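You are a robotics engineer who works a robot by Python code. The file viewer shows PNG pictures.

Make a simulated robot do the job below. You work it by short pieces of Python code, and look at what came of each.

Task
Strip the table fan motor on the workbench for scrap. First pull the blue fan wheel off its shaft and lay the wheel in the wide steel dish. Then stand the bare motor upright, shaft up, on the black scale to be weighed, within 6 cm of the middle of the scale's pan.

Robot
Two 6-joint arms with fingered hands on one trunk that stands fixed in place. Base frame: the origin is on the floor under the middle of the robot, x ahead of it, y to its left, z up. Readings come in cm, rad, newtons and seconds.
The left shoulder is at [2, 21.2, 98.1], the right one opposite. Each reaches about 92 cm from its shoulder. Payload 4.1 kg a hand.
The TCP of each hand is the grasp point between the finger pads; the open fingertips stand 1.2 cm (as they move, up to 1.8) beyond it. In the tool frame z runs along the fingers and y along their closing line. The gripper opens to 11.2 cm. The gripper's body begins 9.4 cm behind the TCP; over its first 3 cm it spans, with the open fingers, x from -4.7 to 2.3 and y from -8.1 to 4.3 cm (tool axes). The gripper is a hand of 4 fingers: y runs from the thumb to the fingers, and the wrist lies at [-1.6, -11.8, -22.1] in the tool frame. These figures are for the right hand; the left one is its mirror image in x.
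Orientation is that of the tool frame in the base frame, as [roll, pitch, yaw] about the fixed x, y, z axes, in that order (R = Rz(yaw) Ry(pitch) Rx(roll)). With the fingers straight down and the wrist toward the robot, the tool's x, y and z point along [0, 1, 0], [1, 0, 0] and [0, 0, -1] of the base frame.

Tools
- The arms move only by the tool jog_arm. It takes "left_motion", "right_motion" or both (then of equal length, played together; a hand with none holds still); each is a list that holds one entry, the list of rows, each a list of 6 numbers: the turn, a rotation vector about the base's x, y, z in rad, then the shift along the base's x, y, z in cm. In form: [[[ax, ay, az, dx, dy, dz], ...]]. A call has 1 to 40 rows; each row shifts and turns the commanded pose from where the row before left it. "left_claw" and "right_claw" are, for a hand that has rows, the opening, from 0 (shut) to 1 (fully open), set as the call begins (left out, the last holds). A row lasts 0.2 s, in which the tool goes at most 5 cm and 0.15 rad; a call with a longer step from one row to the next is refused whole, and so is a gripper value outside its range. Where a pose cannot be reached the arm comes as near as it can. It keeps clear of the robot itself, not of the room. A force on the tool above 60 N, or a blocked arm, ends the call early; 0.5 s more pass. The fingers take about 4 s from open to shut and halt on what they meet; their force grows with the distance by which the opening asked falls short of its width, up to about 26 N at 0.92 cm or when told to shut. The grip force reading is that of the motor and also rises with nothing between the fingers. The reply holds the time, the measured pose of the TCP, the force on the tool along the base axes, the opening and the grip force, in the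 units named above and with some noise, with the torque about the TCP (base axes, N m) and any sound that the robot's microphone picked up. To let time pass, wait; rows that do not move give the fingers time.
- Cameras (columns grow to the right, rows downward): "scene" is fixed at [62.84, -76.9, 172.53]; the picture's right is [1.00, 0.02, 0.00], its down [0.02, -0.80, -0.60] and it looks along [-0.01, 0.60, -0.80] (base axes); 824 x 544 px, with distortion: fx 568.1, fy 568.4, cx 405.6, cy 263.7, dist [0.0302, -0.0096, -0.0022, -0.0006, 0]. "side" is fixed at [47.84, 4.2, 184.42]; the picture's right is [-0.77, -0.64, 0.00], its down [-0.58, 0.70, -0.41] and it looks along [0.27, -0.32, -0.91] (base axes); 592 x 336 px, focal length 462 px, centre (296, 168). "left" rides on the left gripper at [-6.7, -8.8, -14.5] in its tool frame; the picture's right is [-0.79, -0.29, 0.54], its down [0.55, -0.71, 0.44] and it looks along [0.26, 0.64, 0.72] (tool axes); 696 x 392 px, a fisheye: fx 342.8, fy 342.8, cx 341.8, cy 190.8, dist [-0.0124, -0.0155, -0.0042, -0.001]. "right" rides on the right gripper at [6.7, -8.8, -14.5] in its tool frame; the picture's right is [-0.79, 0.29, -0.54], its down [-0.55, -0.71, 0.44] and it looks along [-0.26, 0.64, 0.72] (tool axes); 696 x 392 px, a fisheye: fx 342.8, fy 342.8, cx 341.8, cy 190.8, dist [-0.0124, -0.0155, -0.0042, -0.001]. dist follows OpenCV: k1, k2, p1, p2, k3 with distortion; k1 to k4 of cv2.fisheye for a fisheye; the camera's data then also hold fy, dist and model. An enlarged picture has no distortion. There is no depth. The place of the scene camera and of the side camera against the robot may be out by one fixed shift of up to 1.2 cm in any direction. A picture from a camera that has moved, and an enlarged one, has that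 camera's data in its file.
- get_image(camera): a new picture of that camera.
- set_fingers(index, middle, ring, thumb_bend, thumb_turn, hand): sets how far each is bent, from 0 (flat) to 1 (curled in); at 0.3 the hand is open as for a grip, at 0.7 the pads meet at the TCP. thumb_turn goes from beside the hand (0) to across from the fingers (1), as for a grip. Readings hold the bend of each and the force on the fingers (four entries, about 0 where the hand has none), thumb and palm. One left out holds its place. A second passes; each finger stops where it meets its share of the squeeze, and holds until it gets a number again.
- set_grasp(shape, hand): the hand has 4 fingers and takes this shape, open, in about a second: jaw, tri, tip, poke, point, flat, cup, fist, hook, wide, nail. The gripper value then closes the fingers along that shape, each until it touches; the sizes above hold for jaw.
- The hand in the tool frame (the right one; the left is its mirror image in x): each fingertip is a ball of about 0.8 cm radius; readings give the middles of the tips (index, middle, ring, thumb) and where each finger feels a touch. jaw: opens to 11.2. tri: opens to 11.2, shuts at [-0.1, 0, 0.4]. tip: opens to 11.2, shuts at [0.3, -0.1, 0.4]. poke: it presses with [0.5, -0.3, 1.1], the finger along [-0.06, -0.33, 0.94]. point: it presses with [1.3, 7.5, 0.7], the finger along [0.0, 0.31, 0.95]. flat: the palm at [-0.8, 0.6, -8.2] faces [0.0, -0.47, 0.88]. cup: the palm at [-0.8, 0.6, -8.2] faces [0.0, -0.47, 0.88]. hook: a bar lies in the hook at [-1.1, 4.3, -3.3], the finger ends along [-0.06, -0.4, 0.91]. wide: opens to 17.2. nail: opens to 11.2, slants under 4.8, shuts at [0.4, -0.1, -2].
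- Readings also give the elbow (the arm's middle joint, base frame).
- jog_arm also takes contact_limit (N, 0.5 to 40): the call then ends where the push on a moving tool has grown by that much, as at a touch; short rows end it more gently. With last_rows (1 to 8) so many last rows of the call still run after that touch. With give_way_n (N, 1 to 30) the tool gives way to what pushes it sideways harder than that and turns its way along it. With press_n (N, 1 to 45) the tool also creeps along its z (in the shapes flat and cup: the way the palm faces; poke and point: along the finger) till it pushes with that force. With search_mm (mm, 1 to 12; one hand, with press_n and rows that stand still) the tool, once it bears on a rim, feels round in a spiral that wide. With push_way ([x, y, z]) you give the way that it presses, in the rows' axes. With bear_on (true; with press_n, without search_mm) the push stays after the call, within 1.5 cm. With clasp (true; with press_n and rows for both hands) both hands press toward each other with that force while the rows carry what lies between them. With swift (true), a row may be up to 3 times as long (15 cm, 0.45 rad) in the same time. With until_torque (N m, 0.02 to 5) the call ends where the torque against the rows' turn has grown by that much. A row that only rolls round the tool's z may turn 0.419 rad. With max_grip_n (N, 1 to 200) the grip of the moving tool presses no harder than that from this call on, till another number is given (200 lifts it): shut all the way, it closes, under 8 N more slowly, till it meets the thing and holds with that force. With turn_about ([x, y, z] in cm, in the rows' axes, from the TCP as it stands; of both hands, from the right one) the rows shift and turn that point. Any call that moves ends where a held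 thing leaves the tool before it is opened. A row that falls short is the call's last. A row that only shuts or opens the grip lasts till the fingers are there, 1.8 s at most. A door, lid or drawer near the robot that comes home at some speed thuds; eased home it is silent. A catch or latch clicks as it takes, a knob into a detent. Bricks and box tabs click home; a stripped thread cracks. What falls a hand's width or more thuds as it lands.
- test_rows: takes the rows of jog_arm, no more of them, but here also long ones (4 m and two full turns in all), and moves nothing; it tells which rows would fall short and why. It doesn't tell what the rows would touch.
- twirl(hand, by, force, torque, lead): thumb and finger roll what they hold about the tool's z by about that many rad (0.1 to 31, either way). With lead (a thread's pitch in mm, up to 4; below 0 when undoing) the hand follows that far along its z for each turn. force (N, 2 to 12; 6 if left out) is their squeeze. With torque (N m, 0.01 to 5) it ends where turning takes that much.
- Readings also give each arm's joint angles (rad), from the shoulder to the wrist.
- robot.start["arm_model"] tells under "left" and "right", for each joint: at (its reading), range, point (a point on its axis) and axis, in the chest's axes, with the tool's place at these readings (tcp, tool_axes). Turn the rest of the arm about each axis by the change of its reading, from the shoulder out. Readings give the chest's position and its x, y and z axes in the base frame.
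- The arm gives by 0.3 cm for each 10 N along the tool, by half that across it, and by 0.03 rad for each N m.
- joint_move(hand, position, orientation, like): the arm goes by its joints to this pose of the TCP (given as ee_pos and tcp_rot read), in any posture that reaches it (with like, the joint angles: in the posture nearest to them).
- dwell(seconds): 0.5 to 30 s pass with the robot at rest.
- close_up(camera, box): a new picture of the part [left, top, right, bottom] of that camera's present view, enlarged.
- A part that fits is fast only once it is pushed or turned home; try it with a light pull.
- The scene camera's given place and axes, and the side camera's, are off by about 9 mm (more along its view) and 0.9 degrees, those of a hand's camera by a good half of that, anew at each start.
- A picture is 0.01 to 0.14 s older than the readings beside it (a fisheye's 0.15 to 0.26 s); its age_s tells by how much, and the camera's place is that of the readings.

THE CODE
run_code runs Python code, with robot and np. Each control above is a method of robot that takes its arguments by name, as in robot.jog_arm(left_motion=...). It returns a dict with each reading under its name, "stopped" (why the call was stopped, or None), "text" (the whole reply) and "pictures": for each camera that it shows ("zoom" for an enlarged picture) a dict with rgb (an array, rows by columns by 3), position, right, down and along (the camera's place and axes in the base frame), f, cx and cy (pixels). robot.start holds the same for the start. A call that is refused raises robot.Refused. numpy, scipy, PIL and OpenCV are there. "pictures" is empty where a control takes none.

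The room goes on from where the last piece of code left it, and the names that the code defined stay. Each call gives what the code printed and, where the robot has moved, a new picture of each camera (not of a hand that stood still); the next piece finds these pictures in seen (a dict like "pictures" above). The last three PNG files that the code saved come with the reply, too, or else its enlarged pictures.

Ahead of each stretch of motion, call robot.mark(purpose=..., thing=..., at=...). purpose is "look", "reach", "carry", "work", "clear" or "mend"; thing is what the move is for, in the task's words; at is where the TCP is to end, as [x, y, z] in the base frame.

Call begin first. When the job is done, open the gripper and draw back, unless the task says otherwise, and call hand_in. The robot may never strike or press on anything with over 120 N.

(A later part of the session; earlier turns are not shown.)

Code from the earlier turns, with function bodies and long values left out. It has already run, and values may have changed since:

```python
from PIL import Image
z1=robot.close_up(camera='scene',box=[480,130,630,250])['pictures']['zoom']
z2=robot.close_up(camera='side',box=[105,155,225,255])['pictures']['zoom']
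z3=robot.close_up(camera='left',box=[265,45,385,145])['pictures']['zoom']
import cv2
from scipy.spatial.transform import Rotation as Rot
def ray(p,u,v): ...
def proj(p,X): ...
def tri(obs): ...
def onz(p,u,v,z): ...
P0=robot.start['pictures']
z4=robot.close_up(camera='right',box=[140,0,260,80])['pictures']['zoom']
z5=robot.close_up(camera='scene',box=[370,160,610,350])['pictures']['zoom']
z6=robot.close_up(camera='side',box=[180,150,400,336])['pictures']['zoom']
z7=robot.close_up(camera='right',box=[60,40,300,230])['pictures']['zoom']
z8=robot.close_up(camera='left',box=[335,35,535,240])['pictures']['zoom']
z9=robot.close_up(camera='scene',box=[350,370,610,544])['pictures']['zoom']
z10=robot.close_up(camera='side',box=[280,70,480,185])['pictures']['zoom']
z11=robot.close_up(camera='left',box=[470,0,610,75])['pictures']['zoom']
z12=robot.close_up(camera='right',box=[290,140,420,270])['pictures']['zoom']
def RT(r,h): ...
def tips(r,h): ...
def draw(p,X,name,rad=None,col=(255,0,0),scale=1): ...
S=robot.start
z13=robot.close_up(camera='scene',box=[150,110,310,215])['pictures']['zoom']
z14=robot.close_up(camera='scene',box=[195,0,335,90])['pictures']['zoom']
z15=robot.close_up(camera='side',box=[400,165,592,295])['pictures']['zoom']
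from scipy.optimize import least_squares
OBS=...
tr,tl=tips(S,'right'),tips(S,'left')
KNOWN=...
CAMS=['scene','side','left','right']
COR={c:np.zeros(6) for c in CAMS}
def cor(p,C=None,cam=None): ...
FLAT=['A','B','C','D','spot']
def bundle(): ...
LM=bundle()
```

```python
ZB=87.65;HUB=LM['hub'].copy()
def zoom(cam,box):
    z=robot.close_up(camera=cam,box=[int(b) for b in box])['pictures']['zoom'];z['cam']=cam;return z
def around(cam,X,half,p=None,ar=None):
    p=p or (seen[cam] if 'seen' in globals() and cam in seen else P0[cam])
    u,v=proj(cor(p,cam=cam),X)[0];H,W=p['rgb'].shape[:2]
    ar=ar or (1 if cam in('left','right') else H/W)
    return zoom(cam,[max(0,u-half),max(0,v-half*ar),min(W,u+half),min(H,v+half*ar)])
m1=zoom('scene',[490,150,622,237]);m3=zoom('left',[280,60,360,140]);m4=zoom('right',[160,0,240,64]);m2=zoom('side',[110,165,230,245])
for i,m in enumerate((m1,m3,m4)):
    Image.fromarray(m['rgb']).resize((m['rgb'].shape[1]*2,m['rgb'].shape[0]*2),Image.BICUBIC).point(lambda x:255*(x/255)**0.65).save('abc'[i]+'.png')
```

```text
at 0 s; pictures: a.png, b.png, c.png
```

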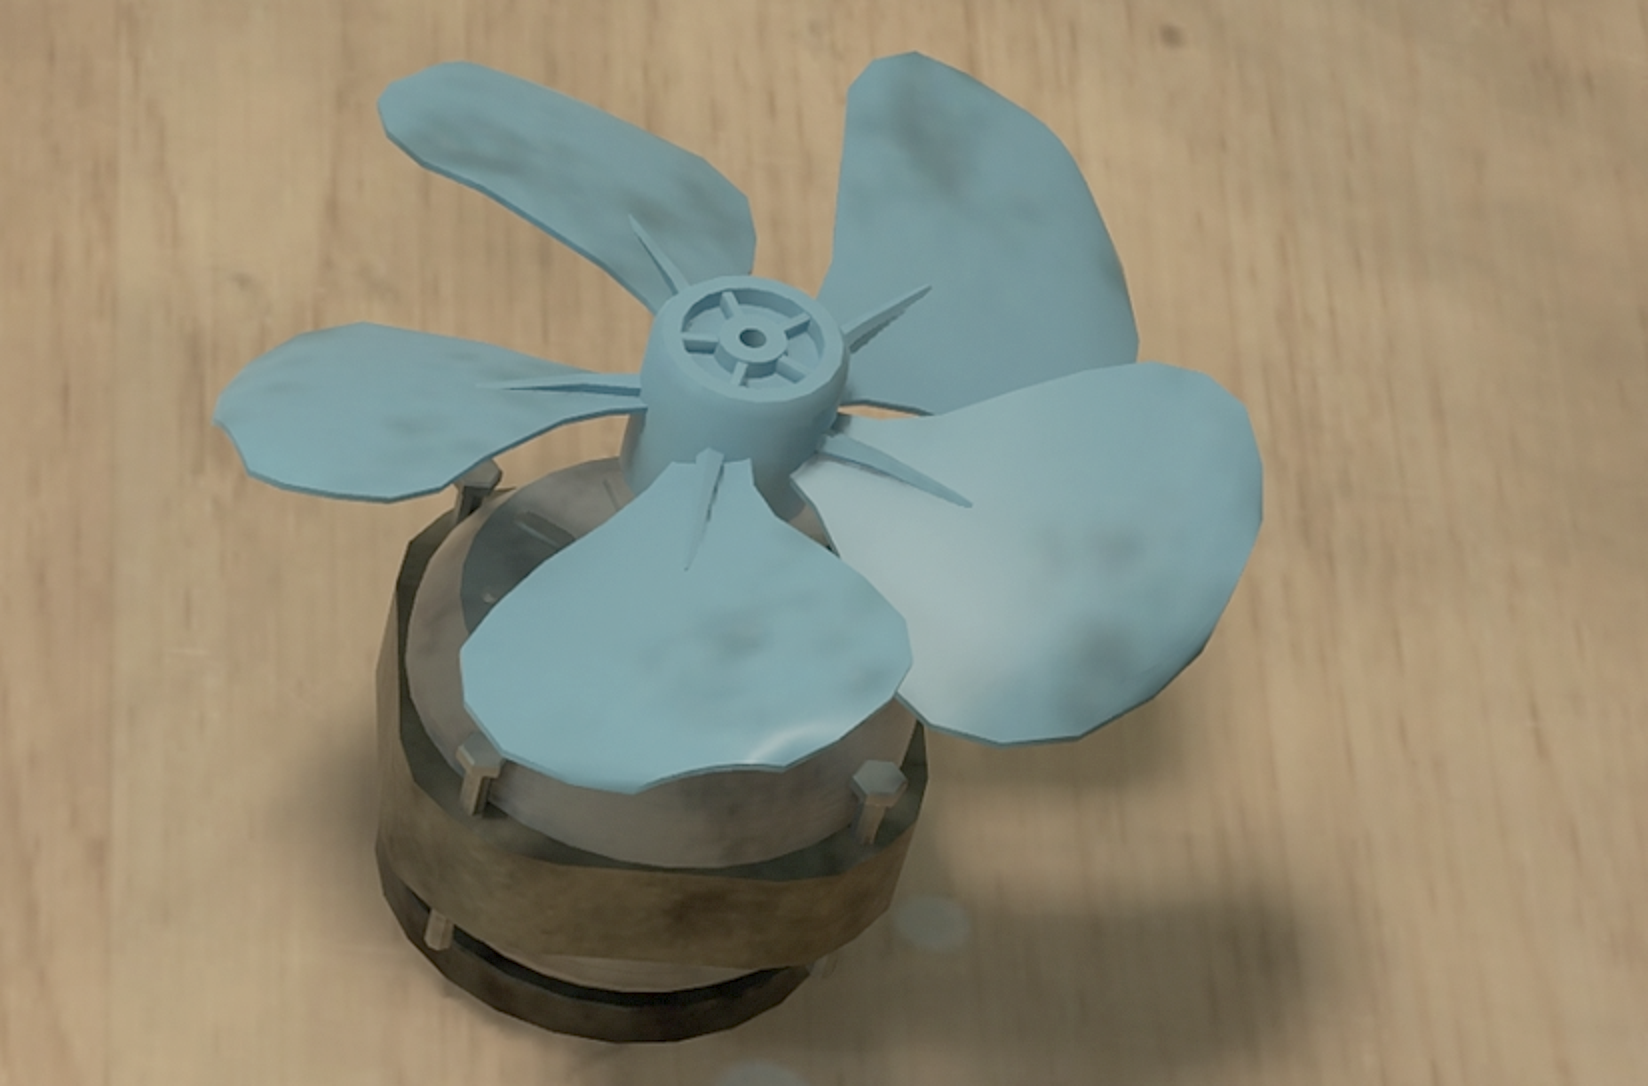

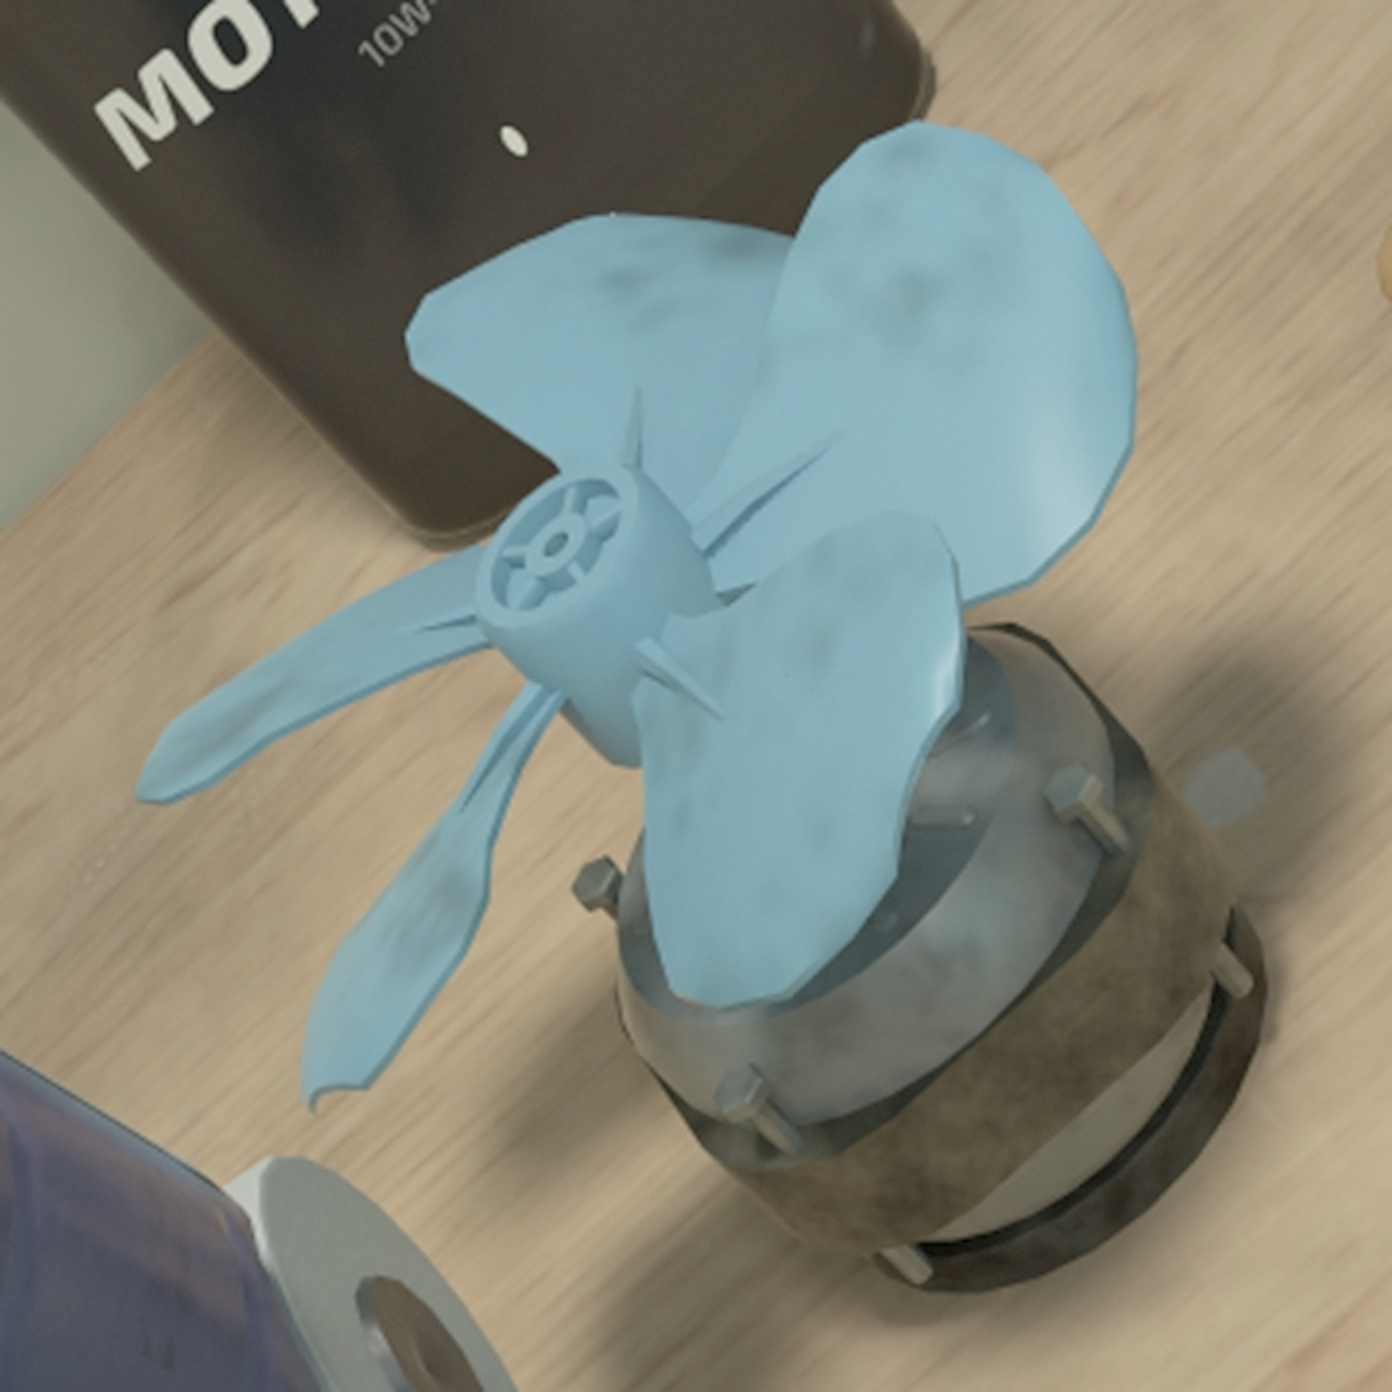

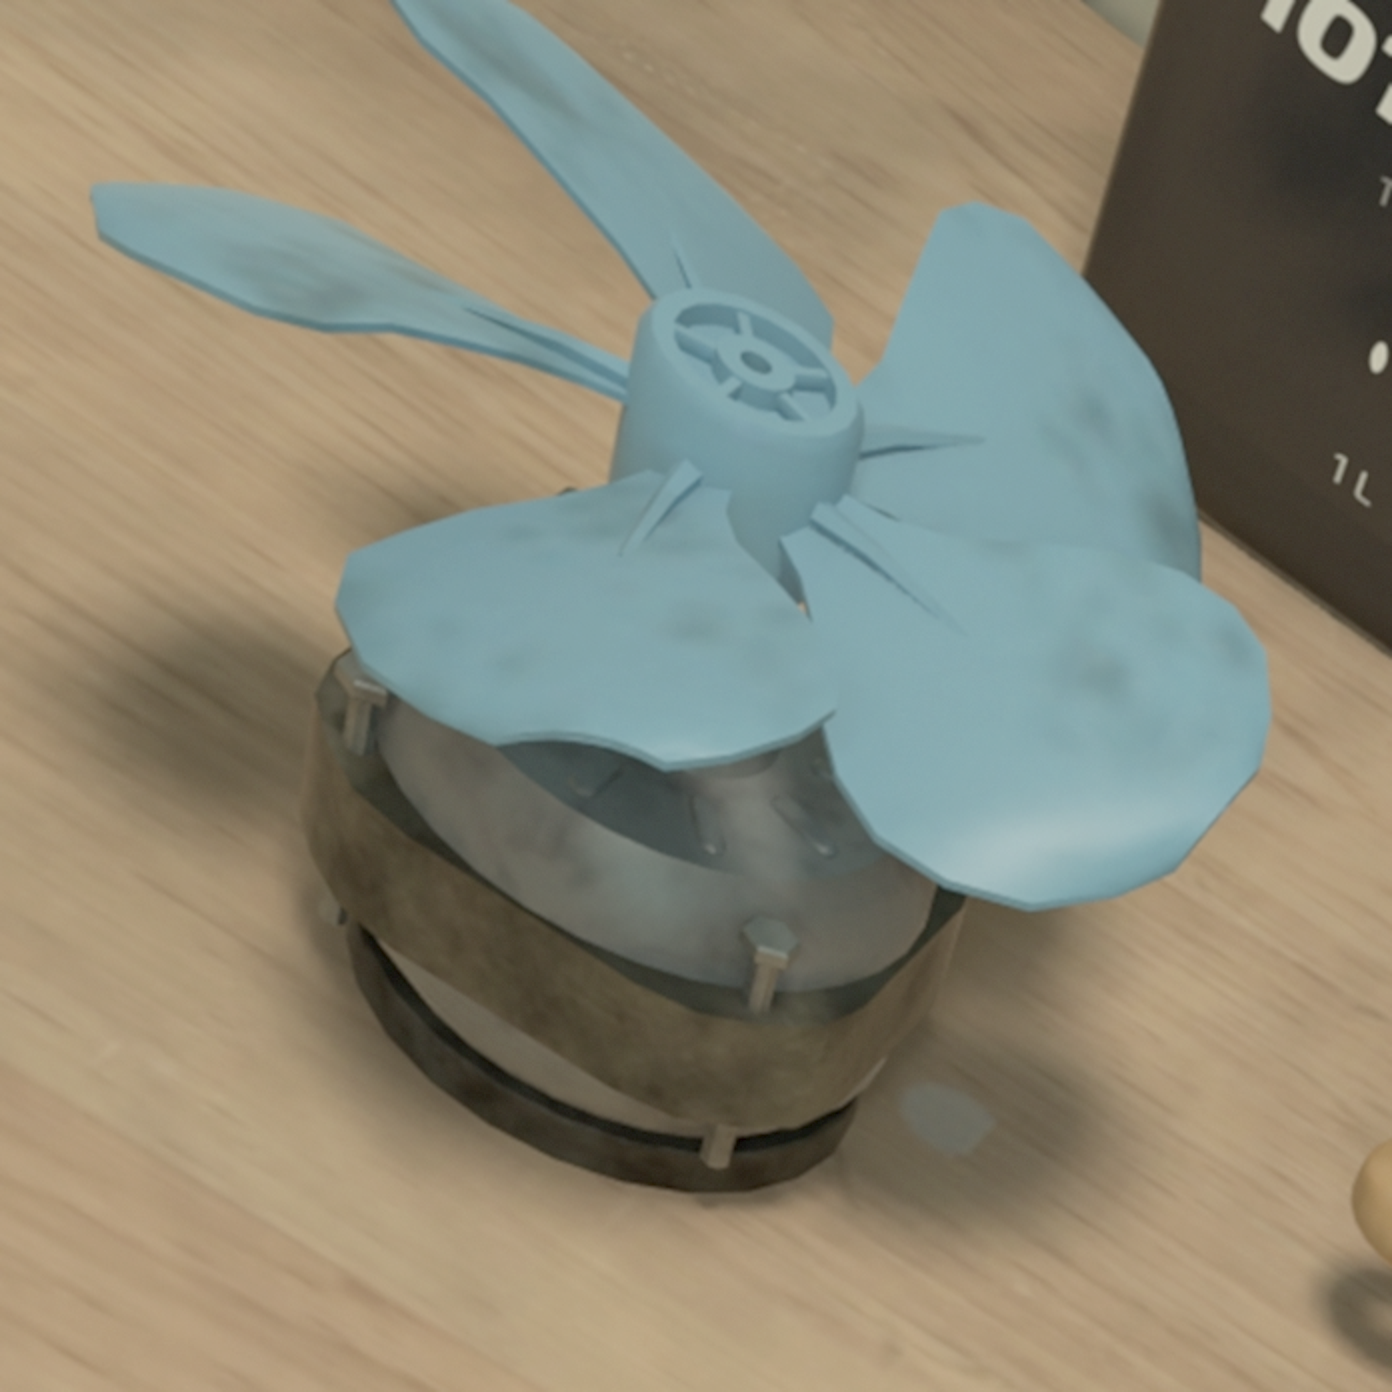

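```python
def T3(*a,s=2,ms=None):
    ms=ms or (m1,m3,m4)
    return tri([(cor(m),(uv[0]-.5*(s-1))/s,(uv[1]-.5*(s-1))/s) for m,uv in zip(ms,a) if uv])
hub,_=T3((754,337),(556,545),(757,361));print(hub,_)
def rel(n,*a):
    X,e=T3(*a);d=X-hub;print(n,X,'r %.2f ang %.0f h %.2f'%(np.hypot(*d[:2]),np.degrees(np.arctan2(d[1],d[0])),X[2]-ZB),e);return X
rel('B1',(480,755),(1072,793),(771,939));rel('B2',(477,472),(740,1092),(362,672))
rel('B1foot',(473,808),(1115,838),(760,1002));rel('B1end',(436,945),(1240,985),(716,1160))
rel('rib1tip',(688,568),(724,718),(621,553));rel('rib1root',(712,452),(643,643),(690,465))
rel('rib2tip',(972,505),(845,430),(968,635));rel('rib2root',(832,437),(697,545),(822,508))
rel('rib3',(931,287),(637,387),(985,439));rel('rib4',(631,215),(415,630),(673,228));rel('rib5',(478,386),(455,812),(465,308))
rel('bl5 tip',(215,418),(313,1110),(92,188))
rel('bl1 a',(640,792),(898,875),(497,743));rel('bl1 b',(783,768),(960,703),(667,767))
rel('bl1 c',(461,657),(672,993),(350,555))
def circ(c,r,z,n=60): 
    a=np.linspace(0,2*np.pi,n,endpoint=False);return np.stack([c[0]+r*np.cos(a),c[1]+r*np.sin(a),np.full(n,z)],1)
def ov(m,X,name,s=2,g=0.65):
    q=cor(m);q['rgb']=(255*(m['rgb']/255.)**g).astype(np.uint8);draw(q,X,name,scale=s)
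X=np.vstack([circ(hub,1.25,hub[2]),circ(hub,1.55,hub[2]-2.9),circ(hub,3.5,ZB),circ(hub,3.7,ZB+4.5),circ(hub,7.3,hub[2]-1.2)])
ov(m1,X,'a.png');ov(m3,X,'b.png');ov(m2,X,'c.png')
```

```text
[87.645 -1.781 99.205] [0.02, 0.01, 0.01]
B1 [84.445 -4.404 93.189] r 4.14 ang -141 h 5.54 [0.05, 0.03, 0.04]
B2 [85.029  1.432 93.177] r 4.14 ang 129 h 5.53 [0.02, 0.04, 0.05]
B1foot [84.519 -4.456 92.064] r 4.11 ang -139 h 4.41 [0.05, 0.07, 0.02]
B1end [84.489 -4.425 88.88 ] r 4.12 ang -140 h 1.23 [0.05, 0.05, 0.0]
rib1tip [87.636 -1.516 95.186] r 0.27 ang 92 h 7.54 [0.72, 0.53, 0.87]
rib1root [87.536 -1.629 97.18 ] r 0.19 ang 125 h 9.53 [0.32, 0.21, 0.35]
rib2tip [89.849 -4.765 96.73 ] r 3.71 ang -54 h 9.08 [1.76, 1.08, 0.87]
rib2root [88.631 -2.785 97.421] r 1.41 ang -45 h 9.77 [0.66, 0.44, 0.31]
rib3 [89.007 -3.71  99.967] r 2.36 ang -55 h 12.32 [1.67, 0.76, 0.99]
rib4 [ 86.116  -0.39  100.726] r 2.07 ang 138 h 13.08 [0.45, 0.61, 0.62]
rib5 [84.985  0.657 98.306] r 3.61 ang 137 h 10.66 [1.96, 1.1, 0.89]
bl5 tip [82.236  3.521 97.691] r 7.57 ang 136 h 10.04 [4.17, 2.23, 1.99]
bl1 a [87.764 -1.357 90.957] r 0.44 ang 74 h 3.31 [1.35, 1.08, 1.83]
bl1 b [88.903 -3.137 91.95 ] r 1.85 ang -47 h 4.30 [0.53, 1.28, 1.64]
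bl1 c [85.682  0.805 93.243] r 3.25 ang 127 h 5.59 [2.59, 1.16, 1.61]
at 0 s; pictures: a.png, b.png, c.png
```

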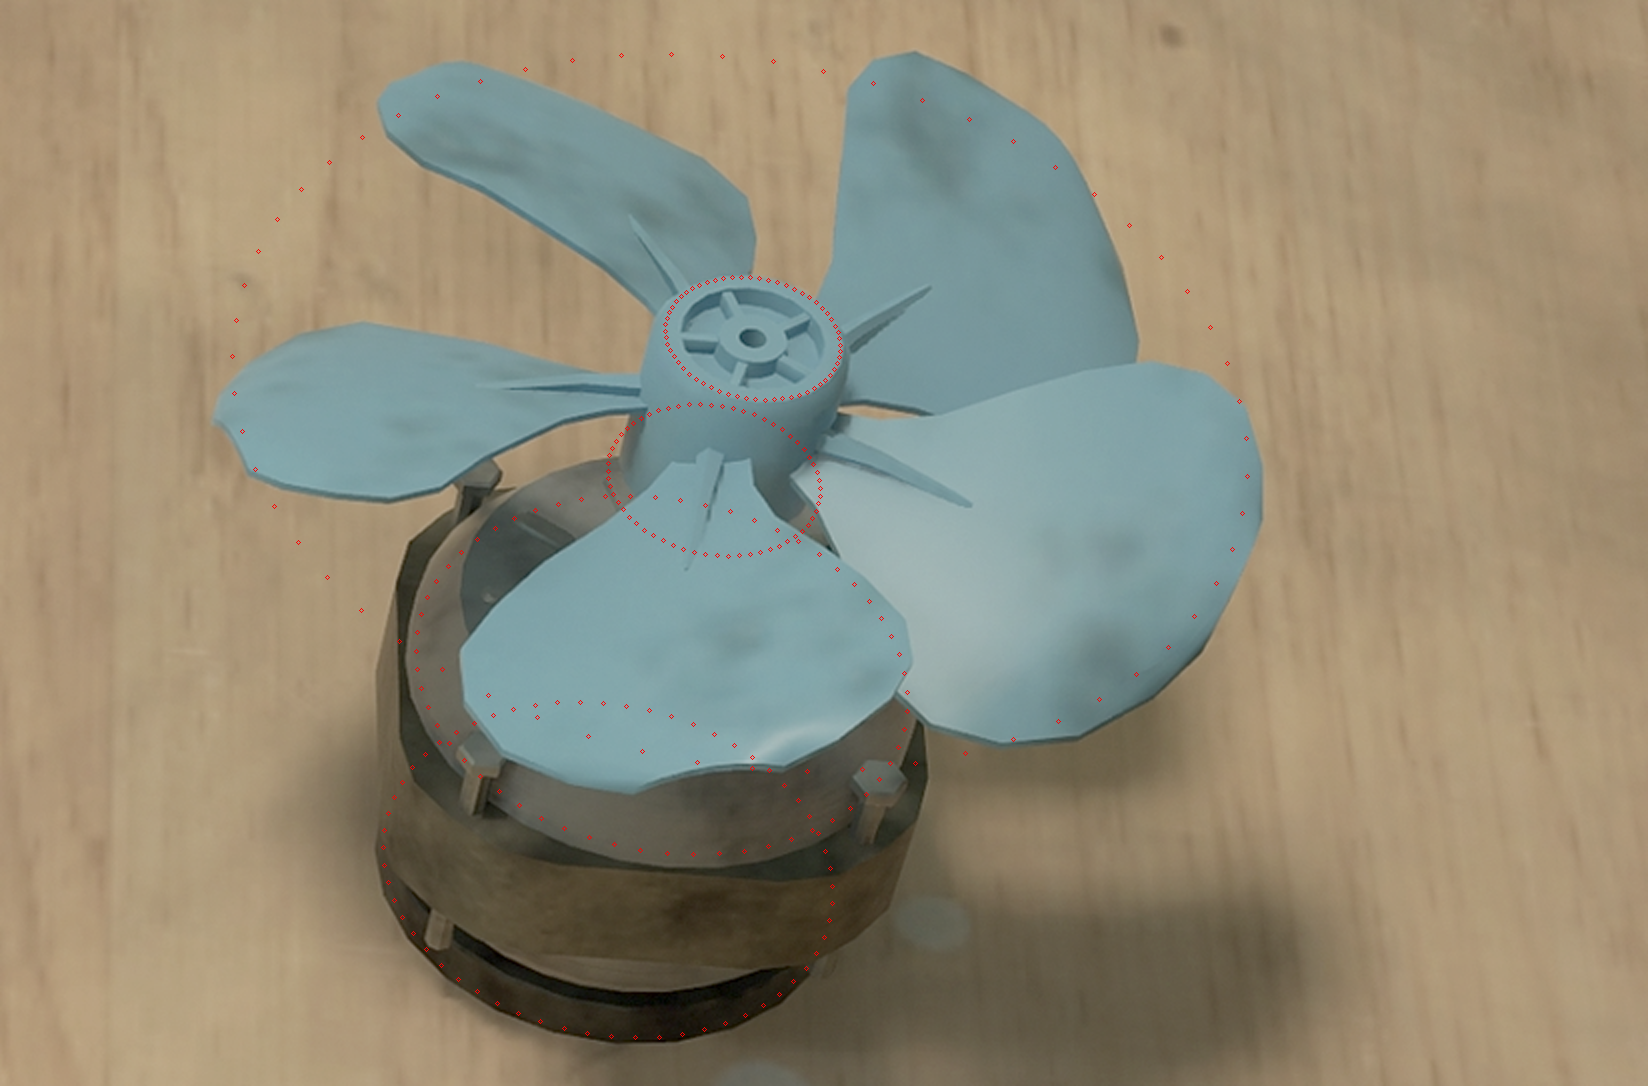

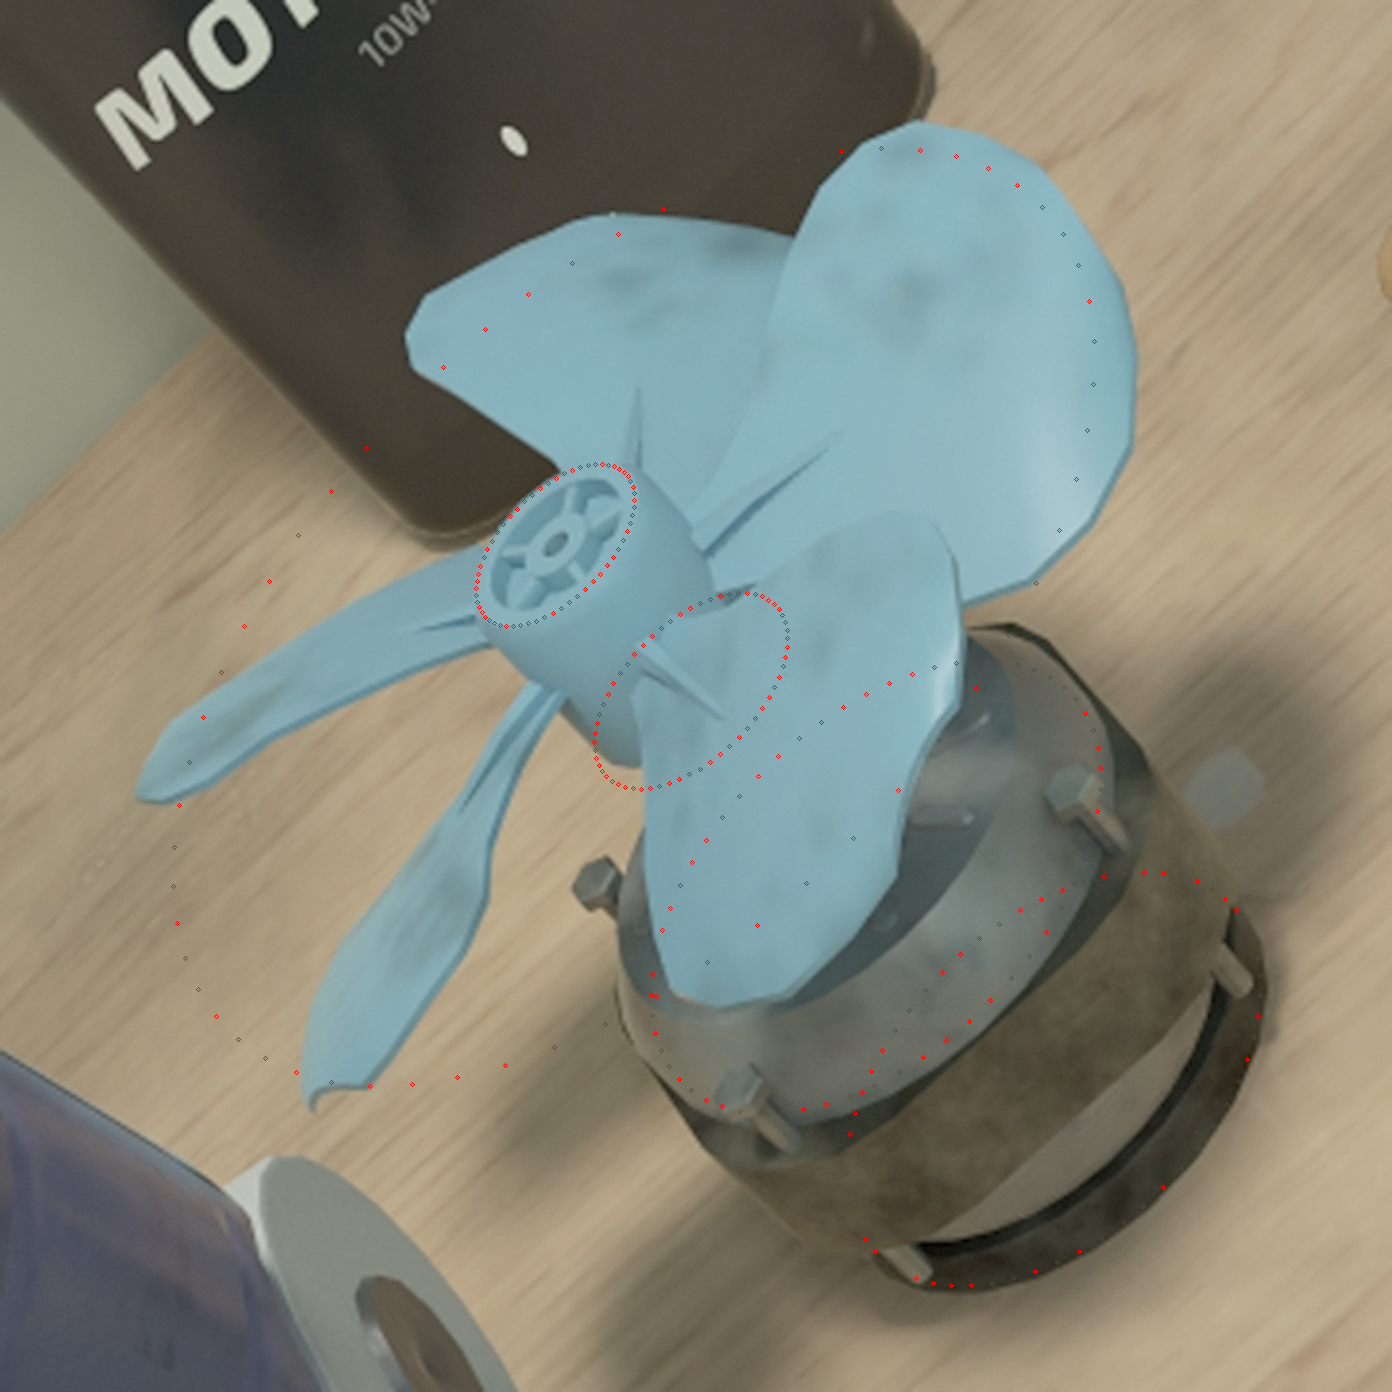

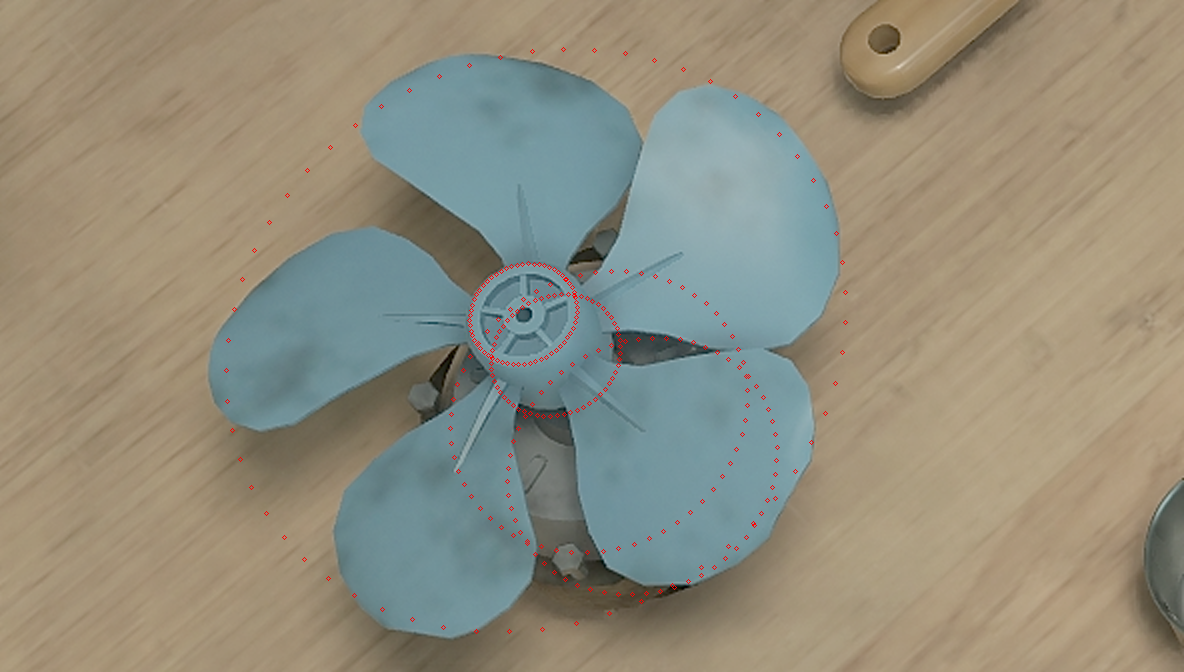

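```python
rel('ribA tip',(478,386),(724,718),(621,553));rel('ribA root',(638,377),(643,643),(690,465))
rel('ribB tip',(688,568),(845,430),(968,635));rel('ribB root',(712,452),(697,545),(822,508))
rel('ribC',(972,505),(637,387),(985,439));rel('ribD',(931,287),(415,630),(673,228));rel('ribE',(631,215),(455,812),(465,308))
rel('edge',(215,418),(898,875),(497,743));rel('edge',(248,472),(960,703),(667,767))
def bluemask(m):
    a=m['rgb'].astype(int);return cv2.morphologyEx(((a[...,2]-a[...,0]>14)&(a[...,2]>70)).astype(np.uint8),cv2.MORPH_CLOSE,np.ones((5,5)))
g=np.mgrid[-8.5:8.5:0.1,-8.5:8.5:0.1,-4.5:2:0.1].reshape(3,-1).T
ok=np.ones(len(g),bool)
for m in (m1,m2,m3,z4):
    M=cv2.dilate(bluemask(m),np.ones((5,5)));q=cor(m)
    for k in range(5):
        idx=np.where(ok)[0]
        X=Rot.from_euler('z',k*2*np.pi/5).apply(g[idx])+hub-q['position']
        u=np.round(X@q['right']/(X@q['along'])*q['f']+q['cx']).astype(int);v=np.round(X@q['down']/(X@q['along'])*q['f']+q['cy']).astype(int)
        ins=(u>=0)&(v>=0)&(u<M.shape[1])&(v<M.shape[0]);o=np.ones(len(idx),bool);o[ins]=M[v[ins],u[ins]]>0
        ok[idx]=o
WH=g[ok];rr=np.hypot(WH[:,0],WH[:,1]);aa=np.degrees(np.arctan2(WH[:,1],WH[:,0]))
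for r0 in np.arange(1,8.2,0.4):
    s=(rr>r0)&(rr<r0+.2)
    if s.any(): print(round(r0,1),WH[s,2].min().round(1),WH[s,2].max().round(1))
H=np.full((170,170),-4.5);L=np.full((170,170),2.)
for x,y,z in WH: i,j=169-int(round((x+8.5)*10)),169-int(round((y+8.5)*10));H[i,j]=max(H[i,j],z);L[i,j]=min(L[i,j],z)
im=cv2.applyColorMap(((np.hstack([H,L])+4.5)/6.5*255).astype(np.uint8),cv2.COLORMAP_JET)[...,::-1]
Image.fromarray(im).resize((1360,680),0).save('a.png')
# other things
def fitcirc(obs,x0):
    def res(x): return [np.hypot(*(onz(cor(p),u,v,x[2])-x[:3])[:2])-x[3] for p,u,v in obs]
    s=least_squares(res,x0);return s.x,np.abs(s.fun).max()
dish=fitcirc([(z5,157,380),(z5,412,392),(z5,285,281),(z5,280,494),(z5,190,456),(z5,375,456),(z6,255.5,90),(z6,384,90),(z6,320,31),(z6,320,149),(z8,260,235),(z8,530,145),(z8,455,89),(z8,340,297),(z7,515,415),(z7,678,445),(z7,585,356)],[69,-23,92,7.5]);print('dish rim',dish)
print('dish floor',[onz(cor(z5),u,v,ZB+.2) for u,v in [(178,420),(380,420),(280,338)]])
cup=fitcirc([(z5,305.5,210),(z5,384,213),(z5,345,182),(z5,345,242),(z8,144,328),(z8,217,302),(z8,195,282),(z8,167,349),(z7,447,314),(z7,510,325),(z7,472,296),(z7,485,342)],[72,-11,92,2.5]);print('cup',cup)
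print('scale',[onz(cor(z9),u,v,89.43) for u,v in [(119,36),(567,76),(574,441),(75,389)]])
Sc,Sd,Lc,Rc=[cor(P0[k]) for k in CAMS]
print('brush end',tri([(Sc,570,393),(Sd,290,103),(Lc,452,7)]))
print('cab bottom corner',tri([(Sd,179,131),(Lc,357,52),(Rc,271,44)]),'top',tri([(Sc,709,161),(Sd,141,48)]), 'top2',tri([(Sc,797,484),(Rc,482,59)]))
print('bottle cap',tri([(Sc,714,149),(Sd,85,90),(Lc,264,17)]),'bottle base',onz(Sd,108,164,ZB),onz(Sd,147,137,ZB))
print('vise base',onz(Sc,400,148,ZB),onz(Sc,458,151,ZB),'bench',onz(Sc,337,540,ZB),onz(Sc,399,152,ZB),onz(Sc,678,103,ZB),onz(Sc,462,91,ZB))
```

```text
ribA tip [83.856 -1.723 98.137] r 3.79 ang 179 h 10.49 [0.01, 0.01, 0.02]
ribA root [86.15  -1.677 98.265] r 1.50 ang 176 h 10.61 [0.03, 0.03, 0.02]
ribB tip [86.429 -5.363 98.129] r 3.78 ang -109 h 10.48 [0.03, 0.02, 0.04]
ribB root [87.073 -3.072 98.137] r 1.41 ang -114 h 10.49 [0.04, 0.04, 0.03]
ribC [90.673 -4.054 98.134] r 3.79 ang -37 h 10.48 [0.01, 0.01, 0.02]
ribD [90.708  0.331 98.134] r 3.72 ang 35 h 10.48 [0.06, 0.15, 0.09]
ribE [86.399  1.452 98.371] r 3.46 ang 111 h 10.72 [0.13, 0.02, 0.12]
edge [80.079 -1.82  97.435] r 7.57 ang -180 h 9.78 [0.09, 0.06, 0.04]
edge [80.28  -3.728 98.337] r 7.62 ang -165 h 10.69 [0.04, 0.02, 0.02]
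1.0 -4.5 0.2
1.4 -4.5 0.1
1.8 -1.8 -0.5
2.2 -2.1 -0.4
2.6 -2.4 -0.3
3.0 -2.5 -0.2
3.4 -2.9 0.1
3.8 -3.0 0.2
4.2 -3.2 0.5
4.6 -3.2 0.6
5.0 -3.4 0.5
5.4 -3.3 0.5
5.8 -3.4 0.5
6.2 -3.1 0.3
6.6 -2.8 0.1
7.0 -2.5 -0.1
7.4 -1.8 -0.5
dish rim (array([ 68.487, -22.33 ,  91.954,   7.487]), np.float64(0.2614915570050247))
dish floor [array([ 62.289, -22.49 ,  87.85 ]), array([ 74.639, -22.343,  87.85 ]), array([ 68.682, -16.27 ,  87.85 ])]
cup (array([72.711, -9.564, 92.322,  2.472]), np.float64(0.10783449959784663))
scale [array([ 59.076, -37.337,  89.43 ]), array([ 81.27 , -39.192,  89.43 ]), array([ 79.618, -56.2  ,  89.43 ]), array([ 57.715, -54.322,  89.43 ])]
brush end (array([ 87.167, -39.327,  90.447]), [0.1, 0.28, 0.23])
cab bottom corner (array([102.929, -17.532,  88.225]), [0.05, 0.2, 0.23]) top (array([102.973, -18.022, 118.271]), [0.07, 0.07]) top2 (array([100.357, -58.739, 116.526]), [1.34, 1.34])
bottle cap (array([110.376,  -6.946, 110.171]), [0.21, 0.22, 0.27]) bottle base [109.569  -1.032  87.65 ] [107.942 -11.656  87.65 ]
vise base [60.041 18.63  87.65 ] [72.66  17.788 87.65 ] bench [ 53.128 -59.798  87.65 ] [59.85  17.356 87.65 ] [124.189  34.206  87.65 ] [74.433 38.67  87.65 ]
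at 0 s; pictures: a.png
```

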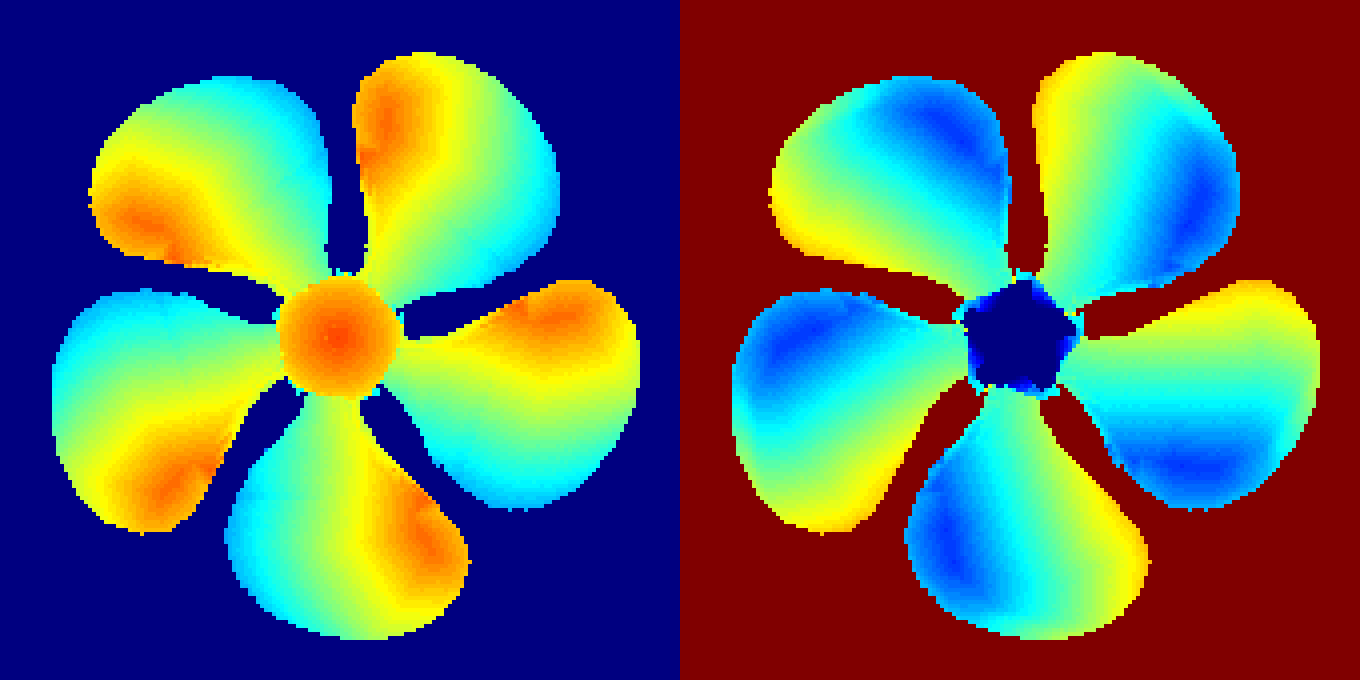

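```python
d1=zoom('scene',[378,252,514,342]);d2=zoom('side',[233,161,373,241]);d3=zoom('left',[415,40,510,130]);d4=zoom('right',[200,103,298,200])
X=np.vstack([circ(dish[0],dish[0][3],dish[0][2]),circ(dish[0],6.2,ZB+.2)])
ov(d1,X,'a.png',s=1.5,g=.8);ov(d3,X,'b.png',s=1.5,g=.8);ov(d4,X,'c.png',s=1.5,g=.8)
```

```text
at 0 s; pictures: a.png, b.png, c.png
```

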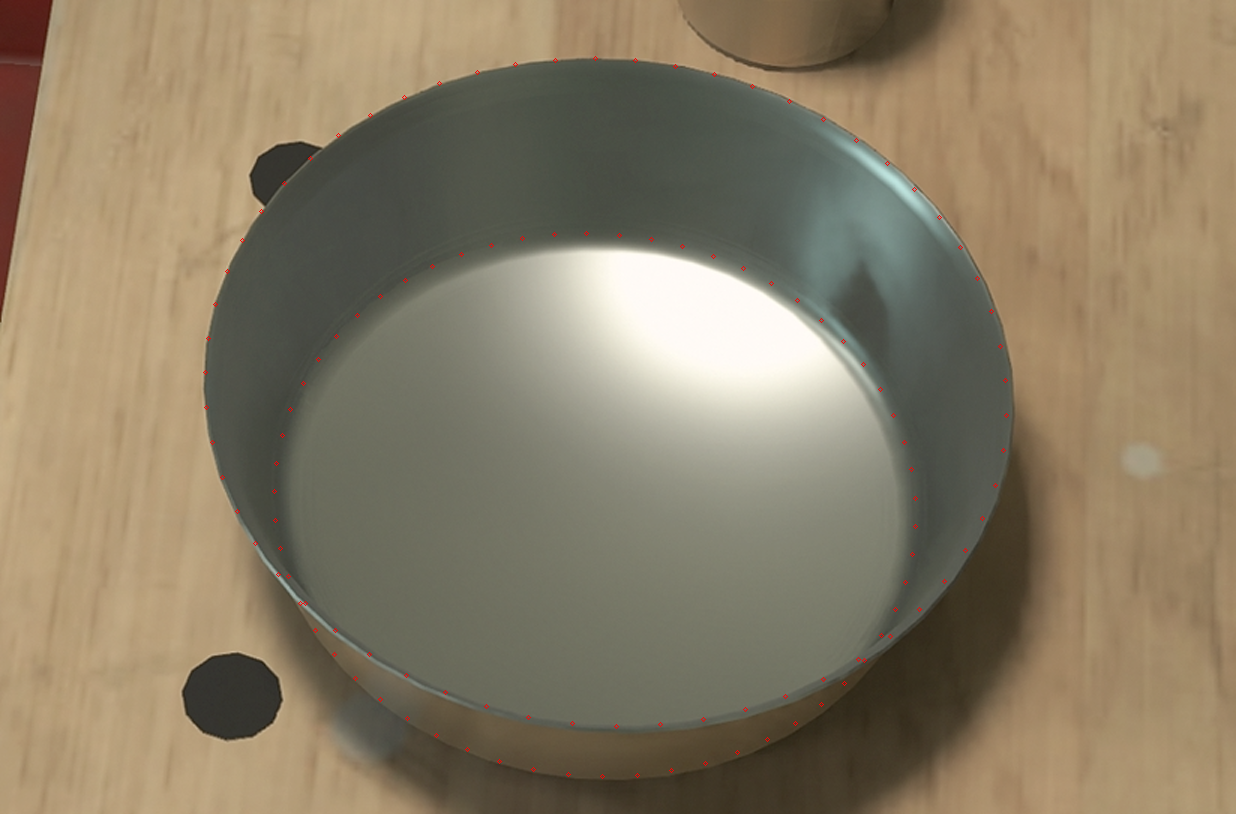

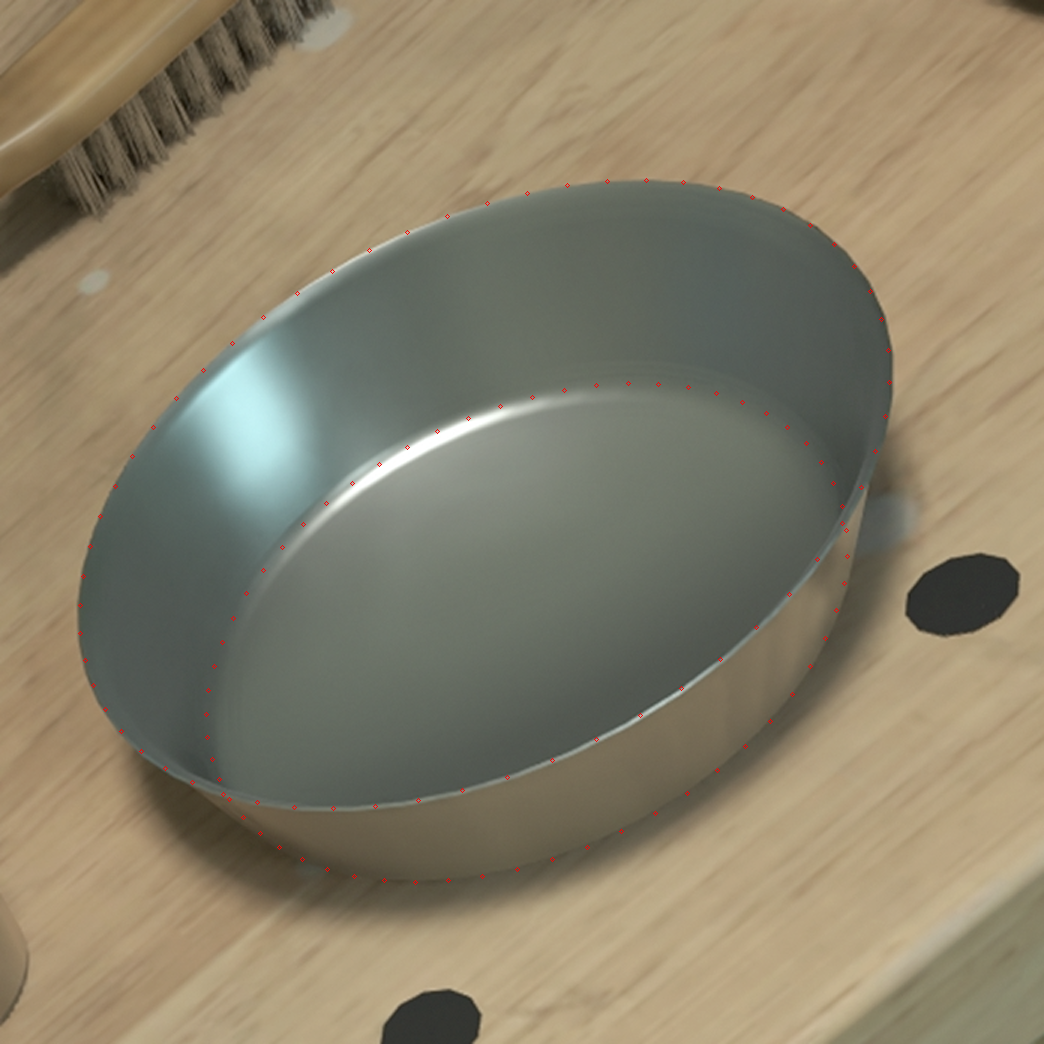

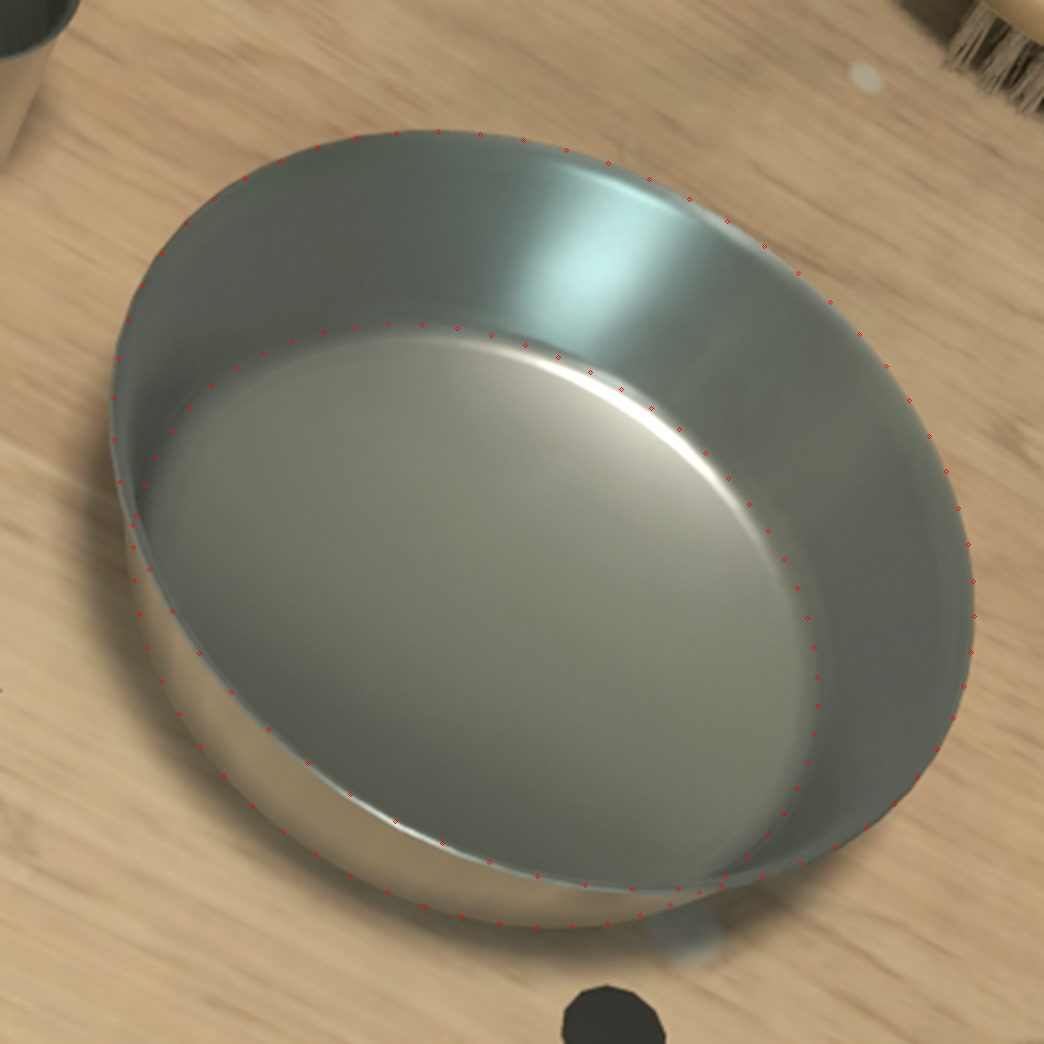

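```python
Rr,pr=RT(S,'right');Rl,pl=RT(S,'left')
def onx(p,u,v,x,R,t):
    o,d=ray(cor(p),u,v);o=R.T@(o-t);d=R.T@d;return o+d*(x-o[0])/d[0]
def tt(a,b): 
    X,e=tri([(cor(z13),*a),(cor(z15),b[0]/2,b[1]/2)]);return Rr.T@(X-pr),e
print('mid MCP',tt((437,65),(615,145)),'ring MCP',tt((360,128),(700,105)),'thumb MCP',tt((143,85),(780,495)))
print('idx MCP',onx(z15,281,109,1.0,Rr,pr),'idx PIP',onx(z15,219,128.5,2.1,Rr,pr),'mid PIP',onx(z15,220,63,-.2,Rr,pr),onx(z13,601,262,-2.0,Rr,pr),'ring PIP',onx(z13,514,320,-4.4,Rr,pr))
print('thumb IP',onx(z13,134,229,-1,Rr,pr),onx(z15,373.5,287,1,Rr,pr),'CMC',onx(z15,395,210,0,Rr,pr))
AM=S['arm_model'];CH=np.array([0,0,98.1])
def fk(h,q):
    m=AM[h];R=np.eye(3);t=np.zeros(3);pts=[]
    for i in range(7):
        P=np.array(m['point'][i]);pts.append(R@P+t+CH)
        a=np.array(m['axis'][i])
        if i==2: continue
        Ri=Rot.from_rotvec(a/np.linalg.norm(a)*(q[i]-m['at'][i])).as_matrix()
        t=t+R@(P-Ri@P);R=R@Ri
    return R@np.array(m['tool_axes']).T,R@np.array(m['tcp'])+t+CH,np.array(pts)
IDX=[0,1,3,4,5,6]
def ik(h,R,p,q0):
    rg=np.array(AM[h]['range'])[IDX]
    def full(x): q=np.zeros(7);q[IDX]=x;return q
    def res(x):
        R2,p2,_=fk(h,full(x));return np.r_[p2-p,20*Rot.from_matrix(R2@R.T).as_rotvec()]
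    s=least_squares(res,np.clip(np.array(q0)[IDX],rg[:,0]+1e-4,rg[:,1]-1e-4),bounds=(rg[:,0],rg[:,1]))
    return full(s.x),np.linalg.norm(s.fun)
for e in (0.035,0.1,0.2,0.3,0.4,0.5,0.6,0.8,1.0):
    q=np.array(AM['right']['at']);q[3]=e;R,p,pts=fk('right',q);print(e,np.linalg.norm(pts[5]-pts[1]))
R,p,pts=fk('right',AM['right']['at']);print((pts-p)@R)
h1=zoom('scene',[0,0,330,220]);h2=zoom('side',[400,150,592,336])
```

```text
mid MCP (array([-1.006,  3.873, -8.897]), [0.07, 0.07]) ring MCP (array([-3.363,  3.252, -9.016]), [0.0, 0.0]) thumb MCP (array([ 0.564, -4.733, -5.53 ]), [0.07, 0.07])
idx MCP [ 1.     3.327 -8.282] idx PIP [ 2.1    4.685 -4.149] mid PIP [-0.2    7.139 -4.809] [-2.     7.197 -4.786] ring PIP [-4.4    6.175 -5.074]
thumb IP [-1.    -5.38  -2.392] [ 1.    -5.88  -2.019] CMC [ 0.    -3.422 -7.376]
0.035 65.80265542304936
0.1 66.12629775942573
0.2 66.49053022119583
0.3 66.69190788290913
0.4 66.7298972201655
0.5 66.60439762594356
0.6 66.31574150958228
0.8 65.25245208649784
1.0 63.551326909372996
[[  0.686 -38.512  39.151]
 [ -4.726 -37.377  24.01 ]
 [ -9.175 -37.252  13.77 ]
 [-17.044 -34.53  -11.191]
 [-11.565 -28.23  -16.121]
 [ -1.66  -11.822 -22.13 ]
 [ -1.654  -7.603 -16.54 ]]
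at 0 s; pictures: 025_zoom.png, 026_zoom.png
```

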